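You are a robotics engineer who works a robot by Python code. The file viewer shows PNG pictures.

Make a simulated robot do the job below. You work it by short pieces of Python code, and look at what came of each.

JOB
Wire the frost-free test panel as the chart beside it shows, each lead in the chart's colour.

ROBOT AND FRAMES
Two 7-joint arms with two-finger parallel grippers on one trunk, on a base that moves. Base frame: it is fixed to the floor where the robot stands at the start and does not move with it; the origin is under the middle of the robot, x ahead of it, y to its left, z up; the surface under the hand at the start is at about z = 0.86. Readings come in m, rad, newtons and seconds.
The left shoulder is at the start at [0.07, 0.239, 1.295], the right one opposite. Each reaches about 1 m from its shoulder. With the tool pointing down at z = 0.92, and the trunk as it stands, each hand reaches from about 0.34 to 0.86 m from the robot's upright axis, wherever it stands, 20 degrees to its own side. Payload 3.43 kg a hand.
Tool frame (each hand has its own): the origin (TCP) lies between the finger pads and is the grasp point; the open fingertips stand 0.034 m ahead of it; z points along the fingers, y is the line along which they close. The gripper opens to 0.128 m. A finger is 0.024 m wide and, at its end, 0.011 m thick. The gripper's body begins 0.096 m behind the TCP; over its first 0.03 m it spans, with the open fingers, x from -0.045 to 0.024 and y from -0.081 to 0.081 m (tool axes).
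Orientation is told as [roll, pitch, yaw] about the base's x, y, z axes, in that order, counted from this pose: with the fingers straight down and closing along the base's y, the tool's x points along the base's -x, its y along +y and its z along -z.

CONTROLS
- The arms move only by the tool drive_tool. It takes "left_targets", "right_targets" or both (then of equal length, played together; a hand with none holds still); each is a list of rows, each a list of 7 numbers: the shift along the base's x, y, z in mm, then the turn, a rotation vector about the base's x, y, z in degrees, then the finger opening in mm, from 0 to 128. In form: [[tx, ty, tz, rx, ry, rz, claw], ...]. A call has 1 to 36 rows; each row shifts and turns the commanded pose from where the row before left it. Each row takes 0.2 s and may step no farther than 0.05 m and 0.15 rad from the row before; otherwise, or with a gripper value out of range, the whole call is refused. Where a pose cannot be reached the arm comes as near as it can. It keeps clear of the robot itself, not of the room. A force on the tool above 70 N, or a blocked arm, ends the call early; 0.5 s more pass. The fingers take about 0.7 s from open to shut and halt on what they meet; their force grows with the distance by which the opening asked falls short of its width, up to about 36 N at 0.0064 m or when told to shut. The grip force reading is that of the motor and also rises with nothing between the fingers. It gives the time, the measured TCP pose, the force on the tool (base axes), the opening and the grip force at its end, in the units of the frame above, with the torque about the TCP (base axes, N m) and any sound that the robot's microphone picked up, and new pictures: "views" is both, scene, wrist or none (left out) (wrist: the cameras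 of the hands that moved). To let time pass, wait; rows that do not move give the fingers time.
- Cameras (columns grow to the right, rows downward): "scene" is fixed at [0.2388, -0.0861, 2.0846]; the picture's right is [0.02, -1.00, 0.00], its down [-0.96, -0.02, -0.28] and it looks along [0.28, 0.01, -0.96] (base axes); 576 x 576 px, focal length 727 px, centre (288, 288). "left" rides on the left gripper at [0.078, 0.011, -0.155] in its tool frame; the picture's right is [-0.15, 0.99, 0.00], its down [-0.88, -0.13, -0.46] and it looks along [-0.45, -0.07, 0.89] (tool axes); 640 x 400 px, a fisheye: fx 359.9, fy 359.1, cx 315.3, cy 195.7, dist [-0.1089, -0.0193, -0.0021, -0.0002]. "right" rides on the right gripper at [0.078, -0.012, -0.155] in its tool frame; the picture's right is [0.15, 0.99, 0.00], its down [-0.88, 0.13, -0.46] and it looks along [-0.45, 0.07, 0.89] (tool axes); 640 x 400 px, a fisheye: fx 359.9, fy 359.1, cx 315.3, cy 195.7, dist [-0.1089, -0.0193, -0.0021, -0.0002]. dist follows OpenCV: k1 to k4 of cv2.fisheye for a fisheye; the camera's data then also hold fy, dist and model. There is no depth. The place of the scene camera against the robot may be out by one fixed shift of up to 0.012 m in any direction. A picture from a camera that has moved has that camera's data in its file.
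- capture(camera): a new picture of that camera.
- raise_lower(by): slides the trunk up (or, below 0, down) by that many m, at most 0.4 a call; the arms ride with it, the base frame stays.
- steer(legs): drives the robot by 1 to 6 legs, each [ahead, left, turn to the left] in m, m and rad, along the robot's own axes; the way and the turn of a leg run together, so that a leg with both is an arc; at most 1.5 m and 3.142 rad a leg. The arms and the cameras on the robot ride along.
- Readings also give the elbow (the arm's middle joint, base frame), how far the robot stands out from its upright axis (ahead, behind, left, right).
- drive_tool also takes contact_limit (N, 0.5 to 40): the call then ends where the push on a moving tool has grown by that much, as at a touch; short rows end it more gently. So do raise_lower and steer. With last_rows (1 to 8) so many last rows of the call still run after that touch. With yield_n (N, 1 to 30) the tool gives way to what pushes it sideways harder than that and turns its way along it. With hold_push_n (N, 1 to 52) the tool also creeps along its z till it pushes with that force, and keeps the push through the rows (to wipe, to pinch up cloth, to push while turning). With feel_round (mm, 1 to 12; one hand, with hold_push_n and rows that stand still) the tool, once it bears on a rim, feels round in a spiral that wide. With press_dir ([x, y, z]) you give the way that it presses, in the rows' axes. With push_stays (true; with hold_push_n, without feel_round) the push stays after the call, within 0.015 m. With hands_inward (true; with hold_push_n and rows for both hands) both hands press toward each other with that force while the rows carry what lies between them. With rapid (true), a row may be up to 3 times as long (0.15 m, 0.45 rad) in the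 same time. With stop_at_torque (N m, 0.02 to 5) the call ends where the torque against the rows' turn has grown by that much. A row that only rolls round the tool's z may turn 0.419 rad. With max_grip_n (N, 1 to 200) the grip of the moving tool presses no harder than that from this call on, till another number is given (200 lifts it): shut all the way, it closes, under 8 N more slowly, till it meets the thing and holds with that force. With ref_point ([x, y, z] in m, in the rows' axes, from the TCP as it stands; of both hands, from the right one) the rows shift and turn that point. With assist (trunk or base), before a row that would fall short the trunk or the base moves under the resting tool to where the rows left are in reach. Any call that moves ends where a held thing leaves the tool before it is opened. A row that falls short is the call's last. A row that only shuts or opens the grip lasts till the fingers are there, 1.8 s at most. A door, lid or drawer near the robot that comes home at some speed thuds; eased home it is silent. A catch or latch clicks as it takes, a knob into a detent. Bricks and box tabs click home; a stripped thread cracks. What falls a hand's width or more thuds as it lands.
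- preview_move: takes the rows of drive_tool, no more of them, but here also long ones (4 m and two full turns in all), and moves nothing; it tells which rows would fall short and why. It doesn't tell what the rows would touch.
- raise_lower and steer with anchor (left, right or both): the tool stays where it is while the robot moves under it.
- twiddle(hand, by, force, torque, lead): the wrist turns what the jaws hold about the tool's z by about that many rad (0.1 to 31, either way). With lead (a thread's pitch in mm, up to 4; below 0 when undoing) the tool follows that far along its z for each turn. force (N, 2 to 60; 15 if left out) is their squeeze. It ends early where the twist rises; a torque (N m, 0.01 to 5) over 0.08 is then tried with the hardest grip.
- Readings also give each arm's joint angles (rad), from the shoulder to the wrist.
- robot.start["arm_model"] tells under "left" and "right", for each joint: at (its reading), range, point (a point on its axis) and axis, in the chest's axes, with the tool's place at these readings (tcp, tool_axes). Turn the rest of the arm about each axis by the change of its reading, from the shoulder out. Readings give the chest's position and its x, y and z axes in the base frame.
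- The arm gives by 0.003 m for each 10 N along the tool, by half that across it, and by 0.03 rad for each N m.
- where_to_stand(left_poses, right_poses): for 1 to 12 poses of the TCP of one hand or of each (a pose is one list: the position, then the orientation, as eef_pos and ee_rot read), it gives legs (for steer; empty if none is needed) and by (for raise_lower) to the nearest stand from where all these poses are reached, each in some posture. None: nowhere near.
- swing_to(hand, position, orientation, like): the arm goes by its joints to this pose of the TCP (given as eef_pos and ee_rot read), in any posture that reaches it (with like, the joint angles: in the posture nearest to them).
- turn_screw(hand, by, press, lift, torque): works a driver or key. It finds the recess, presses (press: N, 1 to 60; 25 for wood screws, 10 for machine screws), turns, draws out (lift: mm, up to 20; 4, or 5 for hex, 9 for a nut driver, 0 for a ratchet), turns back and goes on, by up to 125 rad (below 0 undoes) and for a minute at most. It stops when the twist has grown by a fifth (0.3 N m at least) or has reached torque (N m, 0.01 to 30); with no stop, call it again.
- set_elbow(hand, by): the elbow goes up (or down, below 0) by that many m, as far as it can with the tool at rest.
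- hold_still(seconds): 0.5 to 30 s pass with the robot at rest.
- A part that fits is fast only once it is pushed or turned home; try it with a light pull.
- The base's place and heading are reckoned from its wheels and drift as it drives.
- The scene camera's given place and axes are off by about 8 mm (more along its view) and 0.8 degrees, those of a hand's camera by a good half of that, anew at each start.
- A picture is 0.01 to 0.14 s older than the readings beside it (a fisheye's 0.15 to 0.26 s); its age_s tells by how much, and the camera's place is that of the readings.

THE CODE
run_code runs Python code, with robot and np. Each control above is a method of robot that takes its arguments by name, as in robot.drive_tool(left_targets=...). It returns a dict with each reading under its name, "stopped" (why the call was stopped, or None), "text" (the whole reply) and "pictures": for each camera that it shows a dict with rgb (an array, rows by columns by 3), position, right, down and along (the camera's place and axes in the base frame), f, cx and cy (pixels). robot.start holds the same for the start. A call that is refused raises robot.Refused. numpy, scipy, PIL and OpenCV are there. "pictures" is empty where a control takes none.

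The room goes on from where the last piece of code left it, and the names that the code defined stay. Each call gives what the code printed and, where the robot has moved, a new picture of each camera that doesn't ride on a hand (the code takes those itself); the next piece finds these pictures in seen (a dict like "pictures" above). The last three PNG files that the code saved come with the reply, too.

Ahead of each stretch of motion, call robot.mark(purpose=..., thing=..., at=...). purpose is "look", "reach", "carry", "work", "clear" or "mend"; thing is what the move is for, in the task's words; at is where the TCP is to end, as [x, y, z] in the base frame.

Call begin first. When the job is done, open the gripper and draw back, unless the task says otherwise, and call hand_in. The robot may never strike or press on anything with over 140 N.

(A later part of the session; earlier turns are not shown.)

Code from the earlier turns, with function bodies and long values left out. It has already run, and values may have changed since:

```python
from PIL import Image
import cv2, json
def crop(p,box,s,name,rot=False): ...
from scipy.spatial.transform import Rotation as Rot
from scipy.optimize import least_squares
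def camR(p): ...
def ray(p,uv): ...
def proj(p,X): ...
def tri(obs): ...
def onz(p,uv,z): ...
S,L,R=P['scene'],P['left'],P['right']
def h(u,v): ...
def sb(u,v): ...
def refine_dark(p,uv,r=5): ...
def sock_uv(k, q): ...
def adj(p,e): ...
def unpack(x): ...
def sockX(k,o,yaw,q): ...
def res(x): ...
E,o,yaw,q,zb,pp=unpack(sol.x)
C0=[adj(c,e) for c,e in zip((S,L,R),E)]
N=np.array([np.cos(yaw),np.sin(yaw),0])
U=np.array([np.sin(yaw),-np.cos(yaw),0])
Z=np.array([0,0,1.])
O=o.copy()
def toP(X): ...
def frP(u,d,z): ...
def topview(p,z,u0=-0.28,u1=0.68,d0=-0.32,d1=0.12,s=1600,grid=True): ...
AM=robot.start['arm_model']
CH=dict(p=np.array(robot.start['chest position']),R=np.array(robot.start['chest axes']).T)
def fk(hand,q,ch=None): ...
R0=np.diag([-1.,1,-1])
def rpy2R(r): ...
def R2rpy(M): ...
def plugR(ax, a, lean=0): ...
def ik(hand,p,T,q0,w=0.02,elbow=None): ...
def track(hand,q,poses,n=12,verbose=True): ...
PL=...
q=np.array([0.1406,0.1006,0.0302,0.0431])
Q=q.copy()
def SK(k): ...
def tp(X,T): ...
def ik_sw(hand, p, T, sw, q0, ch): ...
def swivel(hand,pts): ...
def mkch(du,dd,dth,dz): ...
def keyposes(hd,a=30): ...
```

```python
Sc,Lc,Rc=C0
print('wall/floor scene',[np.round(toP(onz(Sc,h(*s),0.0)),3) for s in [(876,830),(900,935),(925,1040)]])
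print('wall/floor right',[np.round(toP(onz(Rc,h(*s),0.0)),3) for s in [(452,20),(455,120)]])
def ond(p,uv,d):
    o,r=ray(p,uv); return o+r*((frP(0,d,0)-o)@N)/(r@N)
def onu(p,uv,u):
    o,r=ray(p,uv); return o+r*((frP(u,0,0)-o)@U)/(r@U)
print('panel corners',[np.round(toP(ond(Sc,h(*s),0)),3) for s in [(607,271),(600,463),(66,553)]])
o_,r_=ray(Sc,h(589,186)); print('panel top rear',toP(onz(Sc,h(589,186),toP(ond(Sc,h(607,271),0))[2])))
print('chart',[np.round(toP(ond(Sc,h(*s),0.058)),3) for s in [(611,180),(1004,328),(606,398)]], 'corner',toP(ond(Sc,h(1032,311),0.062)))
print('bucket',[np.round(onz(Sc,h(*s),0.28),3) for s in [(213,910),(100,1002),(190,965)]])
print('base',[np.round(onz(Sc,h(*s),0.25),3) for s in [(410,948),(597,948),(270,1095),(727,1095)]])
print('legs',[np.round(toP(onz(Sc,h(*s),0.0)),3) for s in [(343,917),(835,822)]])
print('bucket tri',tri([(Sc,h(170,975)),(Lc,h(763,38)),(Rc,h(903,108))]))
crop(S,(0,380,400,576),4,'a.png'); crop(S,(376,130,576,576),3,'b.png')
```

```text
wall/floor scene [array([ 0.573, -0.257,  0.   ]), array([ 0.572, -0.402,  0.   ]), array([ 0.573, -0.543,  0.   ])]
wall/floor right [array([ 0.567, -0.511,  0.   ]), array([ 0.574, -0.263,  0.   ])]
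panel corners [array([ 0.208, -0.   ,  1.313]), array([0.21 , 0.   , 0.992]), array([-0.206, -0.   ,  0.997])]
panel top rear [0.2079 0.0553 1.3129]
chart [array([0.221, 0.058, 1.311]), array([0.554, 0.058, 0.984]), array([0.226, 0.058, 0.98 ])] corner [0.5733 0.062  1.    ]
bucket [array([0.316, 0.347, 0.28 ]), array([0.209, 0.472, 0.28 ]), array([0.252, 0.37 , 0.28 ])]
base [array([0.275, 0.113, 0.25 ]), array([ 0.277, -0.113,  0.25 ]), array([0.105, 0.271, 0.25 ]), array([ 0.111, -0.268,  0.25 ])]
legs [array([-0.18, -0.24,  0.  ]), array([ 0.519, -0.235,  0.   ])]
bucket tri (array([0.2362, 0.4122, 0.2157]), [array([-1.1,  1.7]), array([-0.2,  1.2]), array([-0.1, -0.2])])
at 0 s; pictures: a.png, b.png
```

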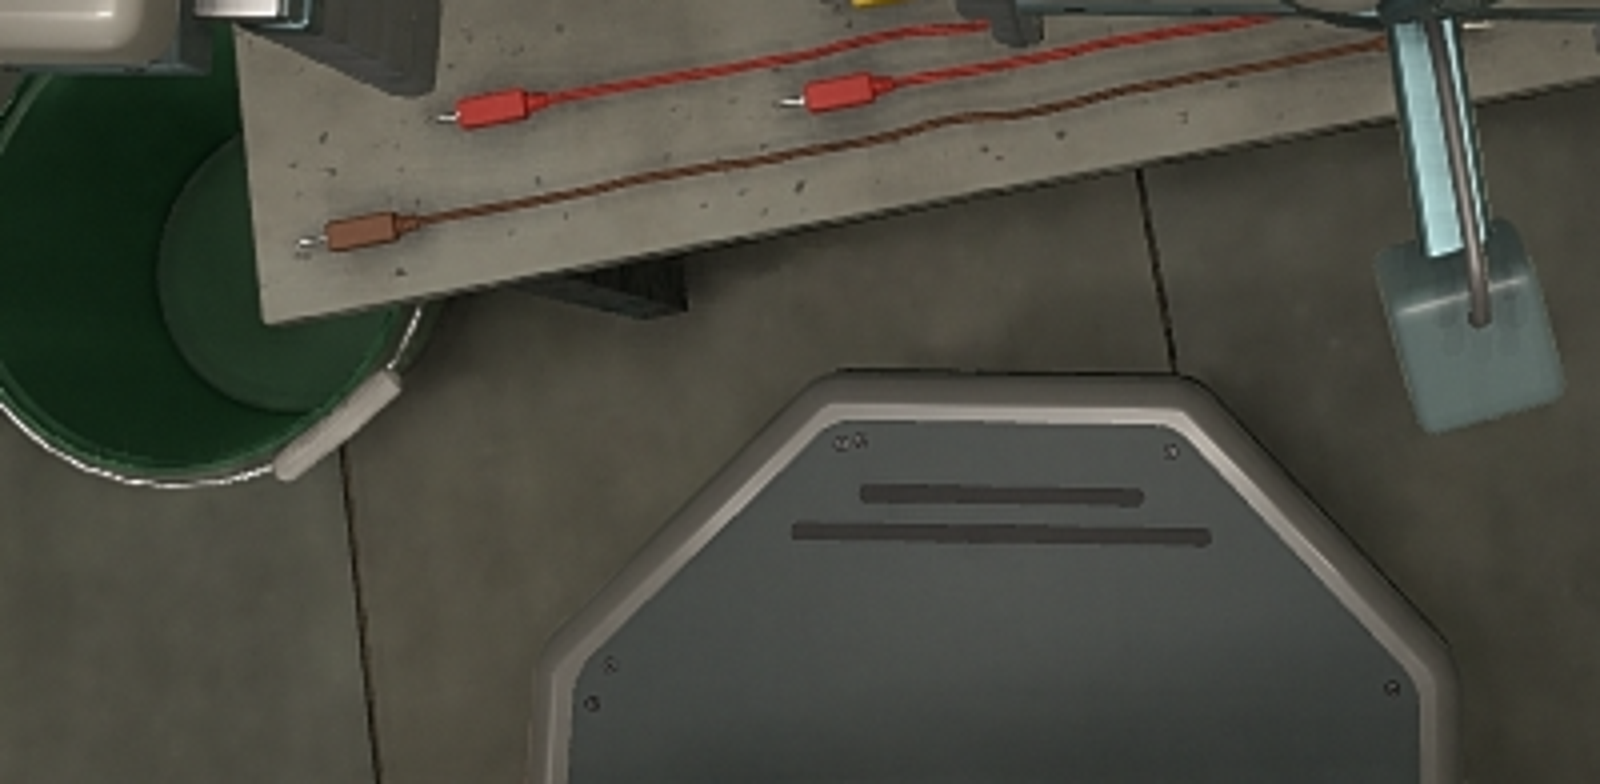

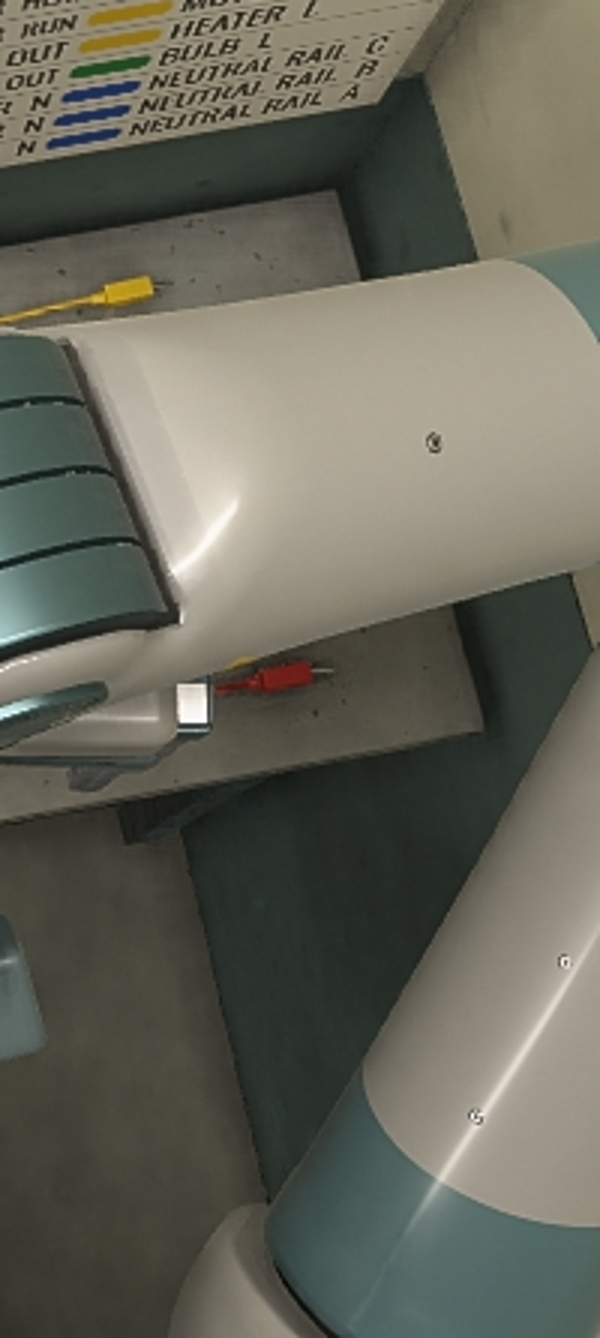

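```python
m=AM['right']; pp_=np.array(m['point']); L1=np.linalg.norm(pp_[3]-pp_[1]);L2=np.linalg.norm(pp_[5]-pp_[3]);L3=np.linalg.norm(np.array(m['tcp'])-pp_[5]); print(L1,L2,L3)
def elb(hd,p,T,ch,sws):
    sg=1 if hd=='left' else -1
    s=ch['R']@np.array(AM[hd]['point'][1])+ch['p']; w=p-L3*T[:,2]; D=np.linalg.norm(w-s)
    if D>L1+L2: return D,None
    a=(w-s)/D; x=(L1**2-L2**2+D**2)/(2*D); r=np.sqrt(L1**2-x**2); up=Z-a*(a@Z);up/=np.linalg.norm(up); out=sg*np.cross(up,a)
    t=np.radians(sws); return D,s+x*a+r*(np.outer(np.cos(t),up)+np.outer(np.sin(t),out))
sws=np.arange(45,121,15)
for cfg in [(-0.1,-0.08,0,0.14),(-0.14,-0.08,-8,0.12),(-0.16,-0.08,-12,0.12),(-0.14,-0.10,-10,0.10),(-0.14,-0.12,-10,0.08),(-0.18,-0.08,-15,0.12),(-0.12,-0.12,-12,0.12)]:
    ch=mkch(*cfg); print(cfg)
    for hd,a in (('left',30),('right',35)):
        s=''
        for nm,p,T in keyposes(hd,a):
            D,e=elb(hd,p,T,ch,sws)
            if e is None: s+=' %s far'%nm; continue
            e=toP(e); s+=' %s D%.2f u%.2f d%.2f|'%(nm,D,e[:,0].max(),e[:,1].max())
        print(' ',hd[0],s)
```

```text
0.42964107112798233 0.33819813719179476 0.2360036652257757
(-0.1, -0.08, 0, 0.14)
  l  y2 D0.74 u-0.11 d-0.23| b3 D0.66 u-0.24 d-0.15| y1 D0.72 u-0.06 d-0.24| r1 D0.68 u-0.08 d-0.22| br1 D0.55 u-0.22 d-0.15| UN D0.51 u-0.33 d-0.14| ML D0.61 u-0.16 d-0.15| LA D0.45 u-0.43 d-0.17|
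  r  y2 D0.73 u0.33 d-0.28| b3 D0.67 u0.32 d-0.26| y1 D0.63 u0.46 d-0.35| r1 D0.59 u0.47 d-0.36| br1 D0.55 u0.39 d-0.27| NC D0.53 u0.44 d-0.30| DO D0.56 u0.22 d-0.23| TH D0.49 u0.46 d-0.36|
(-0.14, -0.08, -8, 0.12)
  l  y2 D0.72 u-0.11 d-0.19| b3 D0.64 u-0.24 d-0.12| y1 D0.71 u-0.07 d-0.21| r1 D0.68 u-0.08 d-0.19| br1 D0.53 u-0.21 d-0.12| UN D0.49 u-0.33 d-0.11| ML D0.61 u-0.17 d-0.13| LA D0.43 u-0.43 d-0.13|
  r  y2 D0.76 u0.26 d-0.32| b3 D0.69 u0.28 d-0.29| y1 D0.66 u0.42 d-0.39| r1 D0.61 u0.44 d-0.40| br1 D0.56 u0.36 d-0.31| NC D0.56 u0.41 d-0.34| DO D0.57 u0.21 d-0.27| TH D0.53 u0.42 d-0.39|
(-0.16, -0.08, -12, 0.12)
  l  y2 D0.72 u-0.12 d-0.19| b3 D0.63 u-0.24 d-0.11| y1 D0.72 u-0.07 d-0.21| r1 D0.68 u-0.08 d-0.19| br1 D0.53 u-0.21 d-0.11| UN D0.48 u-0.33 d-0.09| ML D0.61 u-0.17 d-0.12| LA D0.42 u-0.43 d-0.12|
  r  y2 far b3 D0.70 u0.26 d-0.31| y1 D0.68 u0.39 d-0.40| r1 D0.63 u0.41 d-0.42| br1 D0.58 u0.35 d-0.33| NC D0.58 u0.39 d-0.36| DO D0.58 u0.20 d-0.29| TH D0.55 u0.40 d-0.41|
(-0.14, -0.1, -10, 0.1)
  l  y2 D0.72 u-0.12 d-0.20| b3 D0.63 u-0.25 d-0.13| y1 D0.71 u-0.07 d-0.21| r1 D0.67 u-0.08 d-0.20| br1 D0.52 u-0.22 d-0.13| UN D0.49 u-0.34 d-0.12| ML D0.61 u-0.17 d-0.14| LA D0.44 u-0.44 d-0.15|
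  r  y2 far b3 D0.70 u0.27 d-0.32| y1 D0.67 u0.41 d-0.40| r1 D0.63 u0.43 d-0.41| br1 D0.57 u0.36 d-0.34| NC D0.58 u0.39 d-0.36| DO D0.59 u0.20 d-0.30| TH D0.56 u0.41 d-0.40|
(-0.14, -0.12, -10, 0.08)
  l  y2 D0.72 u-0.12 d-0.21| b3 D0.64 u-0.25 d-0.15| y1 D0.71 u-0.08 d-0.23| r1 D0.67 u-0.09 d-0.21| br1 D0.53 u-0.23 d-0.15| UN D0.50 u-0.35 d-0.14| ML D0.62 u-0.18 d-0.16| LA D0.46 u-0.44 d-0.16|
  r  y2 far b3 D0.71 u0.26 d-0.33| y1 D0.68 u0.40 d-0.41| r1 D0.63 u0.43 d-0.43| br1 D0.58 u0.35 d-0.35| NC D0.60 u0.39 d-0.38| DO D0.61 u0.19 d-0.32| TH D0.58 u0.39 d-0.41|
(-0.18, -0.08, -15, 0.12)
  l  y2 D0.72 u-0.12 d-0.18| b3 D0.63 u-0.24 d-0.10| y1 D0.72 u-0.07 d-0.21| r1 D0.68 u-0.08 d-0.19| br1 D0.53 u-0.20 d-0.11| UN D0.48 u-0.33 d-0.08| ML D0.61 u-0.17 d-0.11| LA D0.42 u-0.44 d-0.10|
  r  y2 far b3 D0.72 u0.23 d-0.33| y1 D0.70 u0.36 d-0.41| r1 D0.65 u0.39 d-0.43| br1 D0.59 u0.33 d-0.35| NC D0.60 u0.36 d-0.38| DO D0.59 u0.19 d-0.31| TH D0.57 u0.38 d-0.43|
(-0.12, -0.12, -12, 0.12)
  l  y2 D0.72 u-0.11 d-0.20| b3 D0.64 u-0.24 d-0.14| y1 D0.71 u-0.06 d-0.22| r1 D0.67 u-0.07 d-0.20| br1 D0.53 u-0.22 d-0.14| UN D0.49 u-0.34 d-0.14| ML D0.60 u-0.17 d-0.14| LA D0.44 u-0.43 d-0.17|
  r  y2 far b3 D0.74 u0.23 d-0.34| y1 D0.70 u0.39 d-0.41| r1 D0.65 u0.42 d-0.42| br1 D0.61 u0.34 d-0.35| NC D0.61 u0.38 d-0.37| DO D0.63 u0.19 d-0.32| TH D0.59 u0.40 d-0.42|
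at 0 s; pictures: none, as the robot has not moved
```

```python
def pose(r,hd): return np.array(r[hd+'_eef_pos']),rpy2R(r[hd+'_ee_rot'])
def draw_tool(p,tcp,T,w,s=3,box=None):
    im=cv2.resize(p['rgb'],None,fx=s,fy=s,interpolation=cv2.INTER_CUBIC)
    def ln(a,b,c):
        X=np.linspace(a,b,12)@T.T+tcp; uv=(proj(p,X)+0.5)*s-0.5
        cv2.polylines(im,[np.round(uv).astype(np.int32)],False,c,1,cv2.LINE_AA)
    for sg in(-1,1):
        y0,y1=sg*w/2,sg*(w/2+0.011)
        for x in(-.012,.012):
            ln([x,y0,-0.096],[x,y0,0.034],(255,0,0)); ln([x,y0,.034],[x,y1,0.034],(255,0,0))
        for y in(y0,y1): ln([-.012,y,.034],[.012,y,.034],(255,255,0))
        ln([-.012,y0,0],[.012,y0,0],(0,255,0))
    for z in(-.096,-.126):
        for a,b in(([-.045,-.081],[-.045,.081]),([.024,-.081],[.024,.081]),([-.045,-.081],[.024,-.081]),([-.045,.081],[.024,.081])): ln([*a,z],[*b,z],(0,255,255))
    if box: im=im[box[1]*s:box[3]*s,box[0]*s:box[2]*s]
    return im
st=robot.start
Image.fromarray(draw_tool(R,*pose(st,'right'),0.128,3,(40,100,640,400))).save('a.png')
Image.fromarray(draw_tool(L,*pose(st,'left'),0.128,3,(0,100,600,400))).save('b.png')
im=draw_tool(Sc,*pose(st,'right'),0.128,4,(200,230,480,500)); im2=draw_tool(Sc,*pose(st,'left'),0.128,4,(0,230,130,500))
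Image.fromarray(np.hstack([im2,im])).save('c.png')
```

```text
at 0 s; pictures: a.png, b.png, c.png
```

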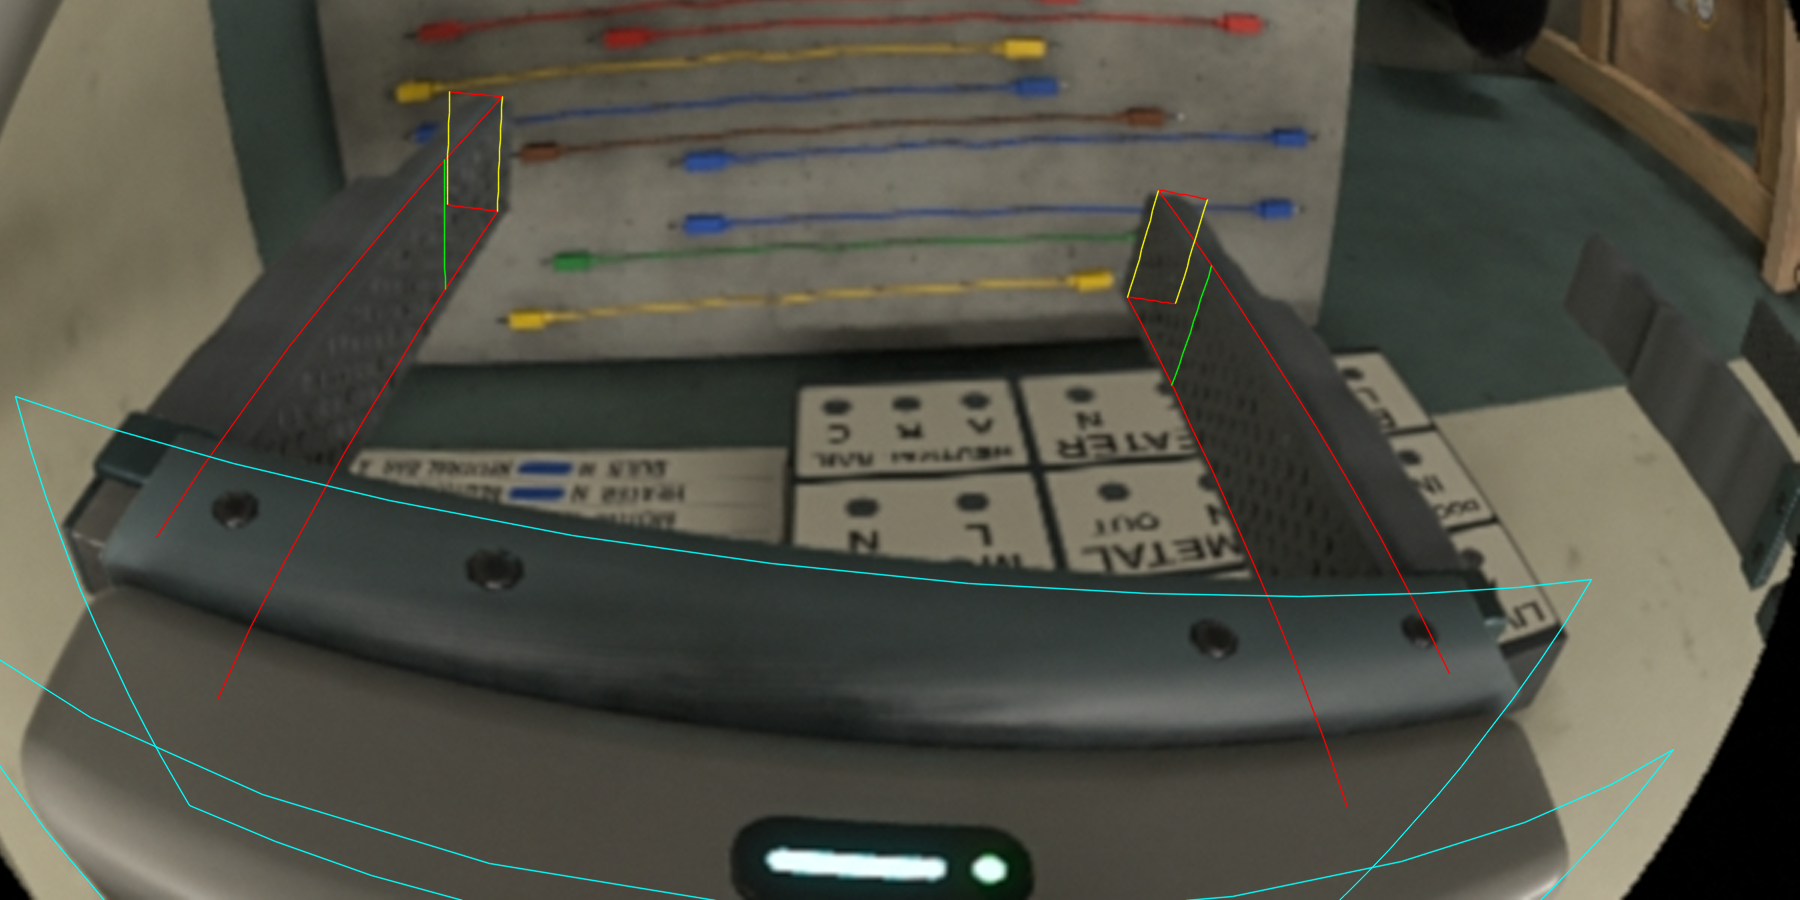

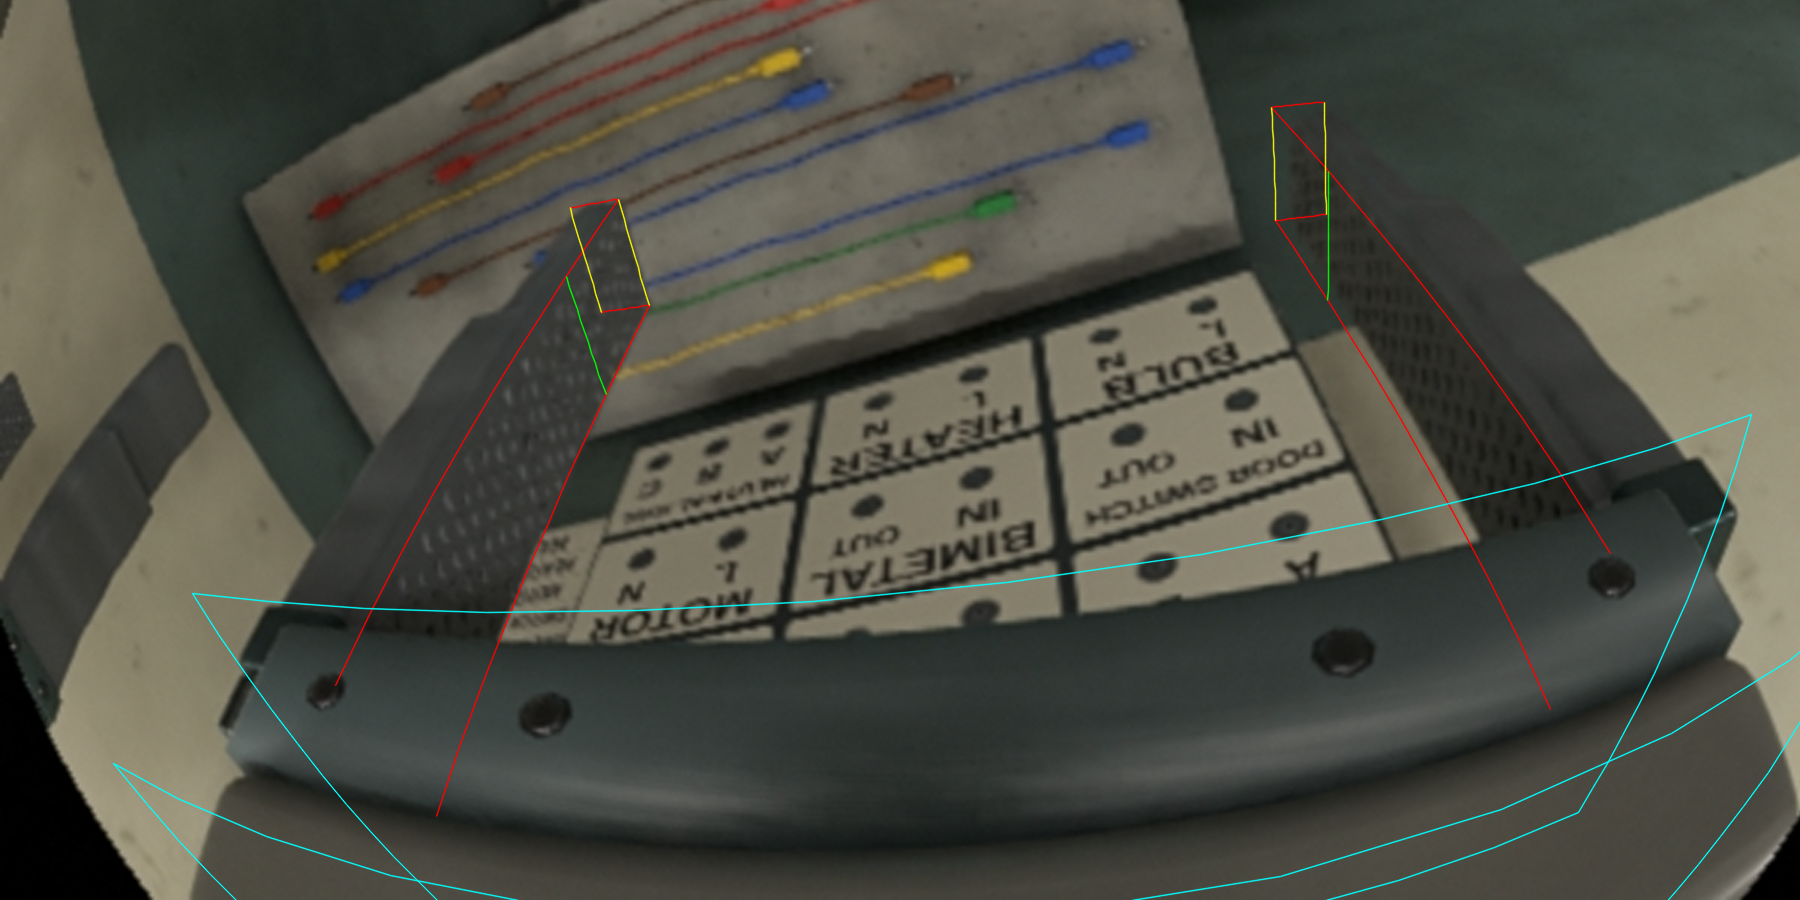

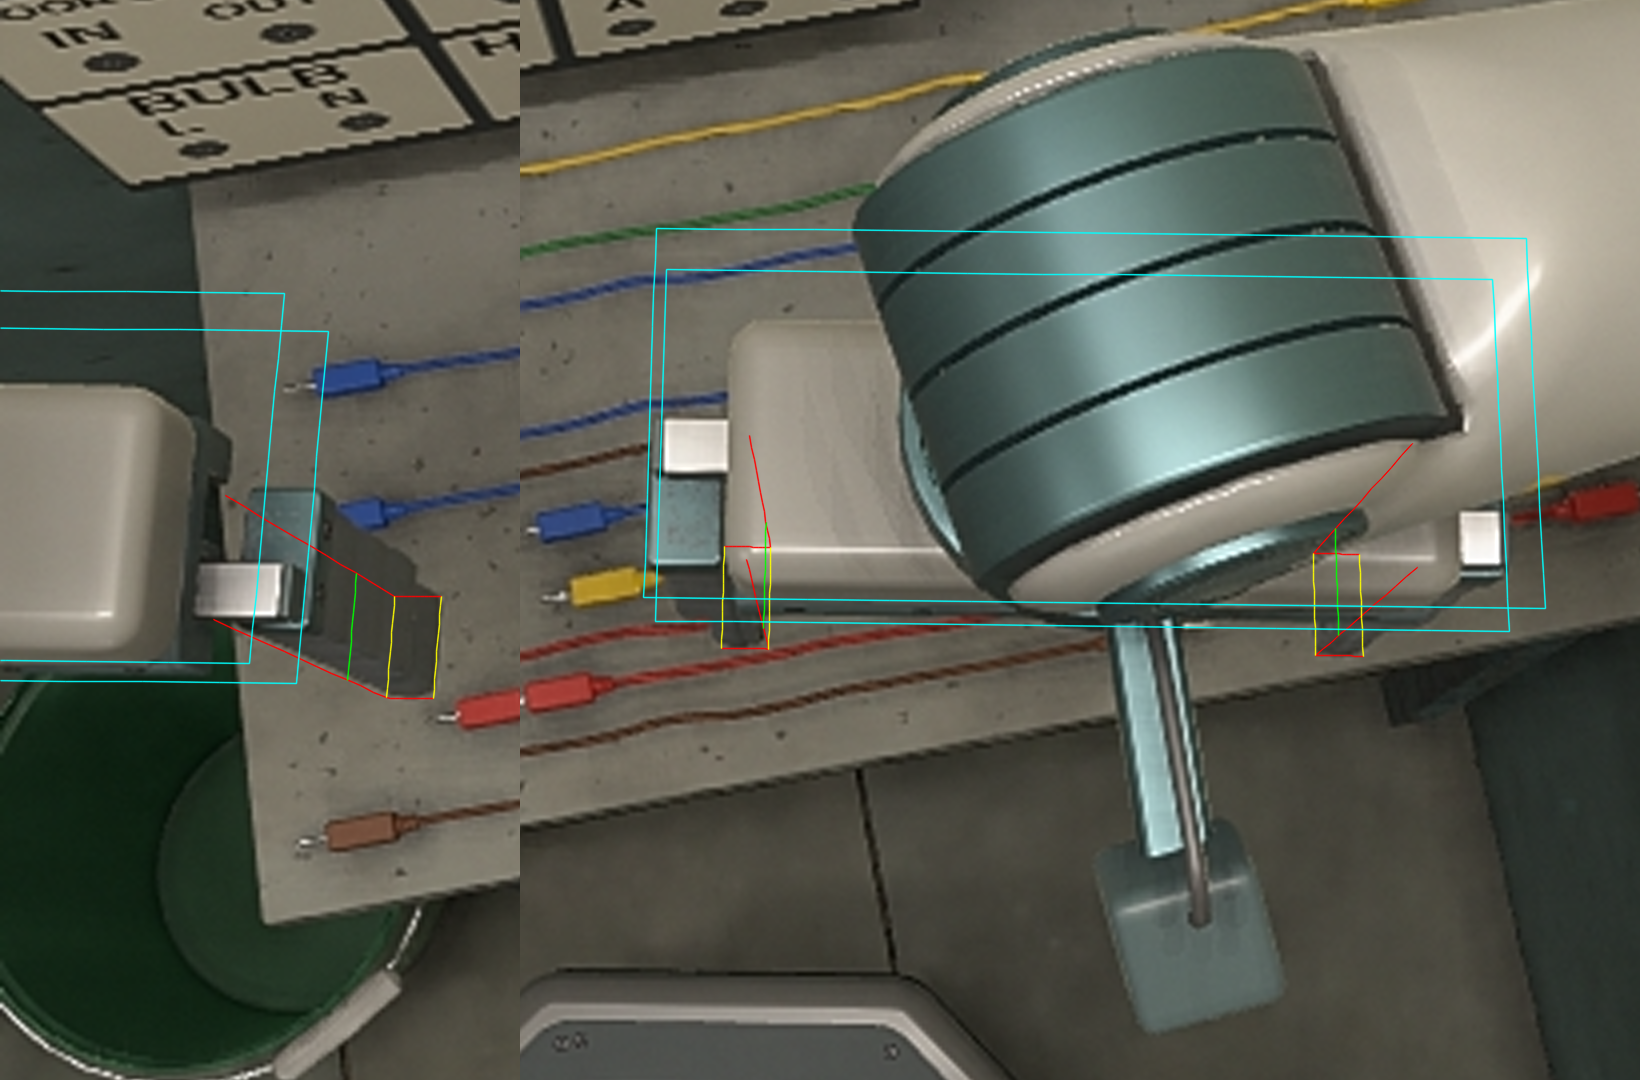

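```python
def keyposes2(hd,a=30):
    sg=1 if hd=='left' else -1; i=0 if hd=='left' else 1; ax=-sg*U; ps=[]
    for ld,ln in (('y2',17),('g',17),('b3',9),('b1',0),('y1',0),('r1',0),('br1',0)):
        if hd=='left' and ld=='y2':
            T=plugR(-U*np.cos(.5)+N*np.sin(.5),a); ps.append((ld,tp(frP(0.06,-0.04,zb),T),T)); continue
        T=plugR(ax,a,-sg*ln); ps.append((ld,tp(frP(*PL[ld][i],zb),T),T))
    for sk in (('UN','MN','LA') if hd=='left' else ('NC','DO','DI','TH')):
        T=plugR(N,a); ps.append((sk,tp(SK(sk)-0.015*N,T),T))
    return ps
for cfg in [(-0.15,-0.12,-6,0.0),(-0.16,-0.09,-7,0.08)]:
  ch=mkch(*cfg); print(cfg)
  for hd in ('left','right'):
    for nm,p,T in keyposes2(hd):
        s=''
        for sw in (55,80,105):
            qq,e=ik_sw(hd,p,T,sw,np.array([1.3,.3,-2,1.7,-2.1,1.3,-.5]),ch); pts=fk(hd,qq,ch)[2]
            s+=' |%5.2f%6.2f%5.2f%6.2f%5.2f%6.2f e%.1f %s'%(qq[1],qq[2],qq[3],qq[4],qq[5],qq[6],e,np.round(toP(pts[3])[:2],2))
        print(hd[0],nm,s)
```

```text
(-0.15, -0.12, -6, 0.0)
l y2  |-0.34 -2.27 0.57 -1.48 1.47 -0.82 e0.0 [-0.1  -0.26] |-0.29 -1.88 0.57 -1.89 1.60 -0.83 e0.0 [-0.11 -0.25] |-0.28 -1.48 0.57 -2.31 1.72 -0.90 e0.0 [-0.12 -0.26]
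l g  |-0.05 -2.25 1.10 -1.61 1.46  0.00 e0.0 [-0.2  -0.19] | 0.04 -1.86 1.10 -1.97 1.70 -0.05 e0.0 [-0.23 -0.19] | 0.06 -1.47 1.10 -2.36 1.91 -0.20 e0.0 [-0.25 -0.2 ]
l b3  | 0.19 -2.26 1.40 -1.59 1.42 -0.01 e0.0 [-0.3  -0.16] | 0.30 -1.85 1.40 -1.90 1.72 -0.06 e0.0 [-0.34 -0.16] | 0.32 -1.41 1.40 -2.25 1.99 -0.22 e0.0 [-0.36 -0.19]
l b1  |-0.27 -2.25 0.93 -1.26 1.54 -0.15 e0.0 [-0.12 -0.23] |-0.19 -1.88 0.93 -1.63 1.75 -0.13 e0.0 [-0.15 -0.23] |-0.17 -1.51 0.93 -2.03 1.96 -0.18 e0.0 [-0.16 -0.24]
l y1  |-0.29 -2.25 0.98 -1.24 1.53 -0.08 e0.0 [-0.11 -0.24] |-0.20 -1.89 0.98 -1.61 1.75 -0.05 e0.0 [-0.14 -0.23] |-0.18 -1.53 0.98 -2.00 1.98 -0.10 e0.0 [-0.15 -0.24]
l r1  |-0.24 -2.24 1.23 -1.24 1.47  0.08 e0.0 [-0.13 -0.23] |-0.13 -1.90 1.23 -1.58 1.74  0.13 e0.0 [-0.17 -0.21] |-0.09 -1.56 1.23 -1.92 2.01  0.08 e0.0 [-0.19 -0.23]
l br1  | 0.17 -2.30 1.88 -1.49 1.34  0.35 e0.0 [-0.29 -0.16] | 0.33 -1.93 1.88 -1.69 1.73  0.35 e0.0 [-0.35 -0.16] | 0.37 -1.62 1.88 -1.86 2.01  0.28 e0.0 [-0.38 -0.19]
l UN  | 0.41 -2.25 1.88 -1.94 1.08 -1.25 e0.0 [-0.4  -0.17] | 0.54 -1.79 1.88 -2.10 1.43 -1.42 e0.0 [-0.44 -0.16] | 0.53 -1.30 1.88 -2.30 1.74 -1.65 e0.0 [-0.44 -0.17]
l MN  |-0.19 -2.03 1.05 -1.55 1.26 -1.60 e0.0 [-0.15 -0.23] |-0.14 -1.67 1.05 -1.90 1.50 -1.64 e0.0 [-0.16 -0.21] |-0.15 -1.31 1.05 -2.27 1.71 -1.76 e0.0 [-0.15 -0.21]
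l LA  | 0.54 -2.25 1.90 -1.54 1.14 -1.61 e0.0 [-0.48 -0.25] | 0.67 -1.74 1.90 -1.73 1.53 -1.63 e0.0 [-0.5 -0.2] | 0.64 -1.19 1.90 -1.95 1.90 -1.74 e0.0 [-0.48 -0.17]
r y2  | 0.28 -2.21 0.77 -1.82 0.95 -1.00 e0.0 [ 0.3  -0.35] | 0.33 -1.76 0.77 -2.17 1.11 -1.08 e0.0 [ 0.31 -0.37] | 0.33 -1.29 0.77 -2.52 1.24 -1.22 e0.0 [ 0.31 -0.38]
r g  | 0.36 -2.25 1.15 -1.98 1.03 -0.69 e0.0 [ 0.33 -0.37] | 0.45 -1.78 1.15 -2.26 1.26 -0.84 e0.0 [ 0.35 -0.4 ] | 0.45 -1.30 1.15 -2.57 1.43 -1.04 e0.0 [ 0.34 -0.42]
r b3  | 0.22 -2.25 1.23 -1.84 1.20 -0.64 e0.0 [ 0.28 -0.34] | 0.32 -1.82 1.23 -2.15 1.46 -0.76 e0.0 [ 0.31 -0.36] | 0.33 -1.37 1.23 -2.49 1.66 -0.95 e0.0 [ 0.3  -0.39]
r b1  | 0.55 -2.26 1.23 -1.84 1.17 -1.01 e0.0 [ 0.39 -0.42] | 0.64 -1.74 1.23 -2.15 1.42 -1.13 e0.0 [ 0.41 -0.45] | 0.62 -1.20 1.23 -2.47 1.63 -1.31 e0.0 [ 0.4  -0.47]
r y1  | 0.63 -2.28 1.36 -1.90 1.17 -0.95 e0.0 [ 0.42 -0.44] | 0.73 -1.74 1.36 -2.17 1.44 -1.09 e0.0 [ 0.44 -0.48] | 0.70 -1.16 1.36 -2.48 1.66 -1.30 e0.0 [ 0.42 -0.51]
r r1  | 0.69 -2.32 1.57 -1.97 1.21 -0.79 e0.0 [ 0.43 -0.46] | 0.81 -1.75 1.57 -2.20 1.50 -0.96 e0.0 [ 0.45 -0.51] | 0.77 -1.13 1.57 -2.49 1.75 -1.20 e0.0 [ 0.43 -0.54]
r br1  | 0.40 -2.32 1.83 -1.89 1.35 -0.33 e0.0 [ 0.35 -0.38] | 0.55 -1.87 1.83 -2.10 1.69 -0.49 e0.0 [ 0.39 -0.42] | 0.57 -1.36 1.83 -2.39 1.99 -0.73 e0.0 [ 0.38 -0.47]
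r NC  | 0.42 -2.25 1.59 -1.74 0.69 -2.13 e0.0 [ 0.35 -0.4 ] | 0.54 -1.78 1.59 -1.93 1.03 -2.24 e0.0 [ 0.39 -0.41] | 0.53 -1.28 1.59 -2.14 1.33 -2.41 e0.0 [ 0.38 -0.42]
r DO  |-0.06 -2.00 1.48 -1.61 0.99 -1.84 e0.0 [ 0.15 -0.33] | 0.01 -1.66 1.48 -1.88 1.31 -1.90 e0.0 [ 0.19 -0.31] |-0.01 -1.31 1.48 -2.16 1.60 -2.04 e0.0 [ 0.18 -0.3 ]
r DI  |-0.18 -1.97 1.38 -1.59 1.03 -1.82 e0.0 [ 0.1  -0.32] |-0.12 -1.64 1.38 -1.88 1.33 -1.87 e0.0 [ 0.13 -0.3 ] |-0.14 -1.31 1.38 -2.18 1.61 -2.01 e0.0 [ 0.12 -0.29]
r TH  | 0.41 -2.20 1.51 -1.29 0.88 -2.45 e0.0 [ 0.33 -0.44] | 0.52 -1.73 1.51 -1.60 1.21 -2.40 e0.0 [ 0.37 -0.43] | 0.49 -1.24 1.51 -1.88 1.54 -2.46 e0.0 [ 0.37 -0.4 ]
(-0.16, -0.09, -7, 0.08)
l y2  |-0.40 -2.34 0.42 -1.50 1.40 -0.81 e0.0 [-0.08 -0.26] |-0.37 -1.95 0.39 -1.91 1.49 -0.84 e0.0 [-0.09 -0.27] |-0.36 -1.55 0.39 -2.33 1.57 -0.89 e0.0 [-0.1  -0.27]
l g  |-0.10 -2.31 1.03 -1.65 1.39  0.07 e0.0 [-0.18 -0.17] |-0.00 -1.92 1.03 -2.01 1.62  0.01 e0.0 [-0.22 -0.17] | 0.03 -1.52 1.03 -2.40 1.81 -0.13 e0.0 [-0.24 -0.2 ]
l b3  | 0.15 -2.30 1.35 -1.65 1.35  0.07 e0.0 [-0.28 -0.13] | 0.27 -1.89 1.35 -1.97 1.64  0.00 e0.0 [-0.33 -0.14] | 0.29 -1.46 1.35 -2.32 1.90 -0.16 e0.0 [-0.35 -0.18]
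l b1  |-0.32 -2.33 0.82 -1.28 1.46 -0.13 e0.0 [-0.11 -0.23] |-0.24 -1.96 0.82 -1.67 1.66 -0.11 e0.0 [-0.13 -0.22] |-0.21 -1.58 0.82 -2.07 1.84 -0.17 e0.0 [-0.15 -0.24]
l y1  |-0.35 -2.33 0.88 -1.26 1.45 -0.07 e0.0 [-0.1  -0.23] |-0.26 -1.97 0.88 -1.64 1.66 -0.04 e0.0 [-0.13 -0.23] |-0.23 -1.61 0.88 -2.04 1.85 -0.10 e0.0 [-0.14 -0.24]
l r1  |-0.30 -2.33 1.14 -1.28 1.39  0.11 e0.0 [-0.11 -0.22] |-0.18 -1.99 1.14 -1.63 1.65  0.14 e0.0 [-0.15 -0.21] |-0.13 -1.63 1.14 -1.99 1.90  0.08 e0.0 [-0.18 -0.23]
l br1  | 0.10 -2.37 1.80 -1.58 1.27  0.44 e0.0 [-0.26 -0.14] | 0.27 -2.01 1.80 -1.80 1.64  0.39 e0.0 [-0.34 -0.14] | 0.34 -1.60 1.80 -2.05 1.99  0.26 e0.0 [-0.38 -0.19]
l UN  | 0.37 -2.28 1.92 -2.12 1.10 -1.06 e0.0 [-0.38 -0.13] | 0.52 -1.84 1.92 -2.25 1.42 -1.29 e0.0 [-0.43 -0.12] | 0.53 -1.35 1.92 -2.44 1.71 -1.57 e0.0 [-0.45 -0.15]
l MN  |-0.20 -2.09 1.15 -1.64 1.21 -1.43 e0.0 [-0.14 -0.2 ] |-0.13 -1.73 1.15 -1.98 1.46 -1.50 e0.0 [-0.16 -0.18] |-0.13 -1.38 1.15 -2.33 1.68 -1.64 e0.0 [-0.16 -0.18]
l LA  | 0.55 -2.26 2.05 -1.73 1.13 -1.36 e0.0 [-0.47 -0.19] | 0.69 -1.76 2.05 -1.87 1.52 -1.46 e0.0 [-0.51 -0.15] | 0.66 -1.21 2.05 -2.05 1.90 -1.61 e0.0 [-0.49 -0.14]
r y2  | 0.26 -2.20 0.69 -1.90 0.86 -0.96 e0.0 [ 0.28 -0.34] | 0.31 -1.75 0.69 -2.24 1.00 -1.06 e0.0 [ 0.29 -0.36] | 0.30 -1.29 0.69 -2.58 1.11 -1.20 e0.0 [ 0.29 -0.37]
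r g  | 0.35 -2.24 1.10 -2.09 0.97 -0.62 e0.0 [ 0.32 -0.35] | 0.44 -1.78 1.10 -2.36 1.17 -0.80 e0.0 [ 0.34 -0.39] | 0.43 -1.30 1.10 -2.65 1.32 -1.01 e0.0 [ 0.33 -0.42]
r b3  | 0.22 -2.28 1.19 -1.95 1.14 -0.58 e0.0 [ 0.27 -0.32] | 0.32 -1.84 1.19 -2.25 1.37 -0.72 e0.0 [ 0.3  -0.35] | 0.33 -1.39 1.19 -2.57 1.55 -0.92 e0.0 [ 0.29 -0.39]
r b1  | 0.54 -2.23 1.17 -1.94 1.09 -0.97 e0.0 [ 0.38 -0.4 ] | 0.63 -1.72 1.17 -2.24 1.32 -1.11 e0.0 [ 0.4  -0.44] | 0.60 -1.18 1.17 -2.55 1.50 -1.31 e0.0 [ 0.38 -0.47]
r y1  | 0.63 -2.24 1.29 -2.00 1.10 -0.91 e0.0 [ 0.41 -0.43] | 0.72 -1.70 1.29 -2.27 1.34 -1.07 e0.0 [ 0.42 -0.47] | 0.68 -1.13 1.29 -2.57 1.53 -1.29 e0.0 [ 0.4  -0.51]
r r1  | 0.69 -2.27 1.51 -2.09 1.15 -0.75 e0.0 [ 0.43 -0.45] | 0.80 -1.70 1.51 -2.32 1.41 -0.95 e0.0 [ 0.44 -0.5 ] | 0.75 -1.10 1.50 -2.60 1.62 -1.21 e0.0 [ 0.41 -0.54]
r br1  | 0.39 -2.35 1.77 -2.03 1.30 -0.28 e0.0 [ 0.34 -0.36] | 0.55 -1.90 1.77 -2.24 1.62 -0.48 e0.0 [ 0.38 -0.42] | 0.57 -1.39 1.77 -2.52 1.88 -0.75 e0.0 [ 0.37 -0.48]
r NC  | 0.43 -2.28 1.64 -1.98 0.65 -1.95 e0.0 [ 0.35 -0.37] | 0.56 -1.81 1.64 -2.09 0.96 -2.17 e0.0 [ 0.39 -0.4 ] | 0.56 -1.30 1.64 -2.25 1.25 -2.39 e0.0 [ 0.38 -0.42]
r DO  |-0.06 -2.07 1.60 -1.81 0.94 -1.65 e0.0 [ 0.15 -0.29] | 0.03 -1.73 1.60 -2.02 1.27 -1.77 e0.0 [ 0.19 -0.28] | 0.03 -1.39 1.60 -2.25 1.56 -1.96 e0.0 [ 0.19 -0.29]
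r DI  |-0.18 -2.04 1.51 -1.77 0.98 -1.63 e0.0 [ 0.1  -0.28] |-0.10 -1.73 1.51 -2.01 1.29 -1.74 e0.0 [ 0.14 -0.27] |-0.10 -1.40 1.51 -2.27 1.57 -1.92 e0.0 [ 0.14 -0.28]
r TH  | 0.46 -2.24 1.67 -1.50 0.78 -2.27 e0.0 [ 0.35 -0.42] | 0.58 -1.76 1.67 -1.74 1.14 -2.29 e0.0 [ 0.39 -0.41] | 0.56 -1.24 1.67 -1.97 1.48 -2.40 e0.0 [ 0.39 -0.4 ]
at 0 s; pictures: none, as the robot has not moved
```

```python
robot.mark(purpose='reach',thing='leads on the bench',at=[0.21,0.25,1.41])
r=robot.steer(legs=[[-0.143,0.119,-0.105]])
print(r['text'])
cur=r
P1={'scene':r['pictures']['scene']}
for c in('left','right'): P1[c]=robot.capture(camera=c)['pictures'][c]
print({k:v for k,v in P1['scene'].items() if k!='rgb'})
for c in P1:
    im=Image.fromarray(P1[c]['rgb']); im.resize((im.width*2,im.height*2),Image.LANCZOS).save(f'{c}1.png')
```

```text
time_s: 2.4
left_eef_pos: [0.2065, 0.2496, 1.4115]
left_ee_rot: [-0.003, 0.005, -0.104]
left_force: [0.5, 0.1, 0.2]
left_torque: [0.0, 0.05, 0.0]
left_width: 0.128
left_grasp_force: 0.0
left_joint angles: [2.36, 0.672, -1.36, 2.107, 2.484, -1.784, 1.614]
left_elbow: [0.2282, 0.5743, 1.5498]
right_eef_pos: [0.1908, -0.0312, 1.4175]
right_ee_rot: [0.002, 0.004, -0.104]
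right_force: [0.1, -0.7, -0.6]
right_torque: [-0.03, 0.04, -0.02]
right_width: 0.1278
right_grasp_force: 0.1
right_joint angles: [2.044, 0.471, -0.958, 2.042, -0.737, 2.007, -1.234]
right_elbow: [0.2319, -0.3209, 1.4888]
trunk travel left (down, up): [-0.775, 0.165]
robot x, y, heading: [-0.1398, 0.1334, -0.102]
stands out: [0.501, 0.299, 0.556, 0.492]
chest position: [-0.1299, 0.1274, 1.2939]
chest axes: [[0.9945, -0.1045, -0.004], [0.1045, 0.9945, 0.0001], [0.0039, -0.0005, 1.0]]
{'position': array([ 0.2388, -0.0861,  2.0846]), 'right': array([ 0.0198, -0.9998,  0.    ]), 'down': array([-0.9612, -0.0191, -0.275 ]), 'along': array([ 0.275 ,  0.0055, -0.9614]), 'f': 727.1, 'cx': 288.0, 'cy': 288.0, 'age_s': 0.043}
at 2 s; pictures: scene, scene1.png, left1.png, right1.png
```

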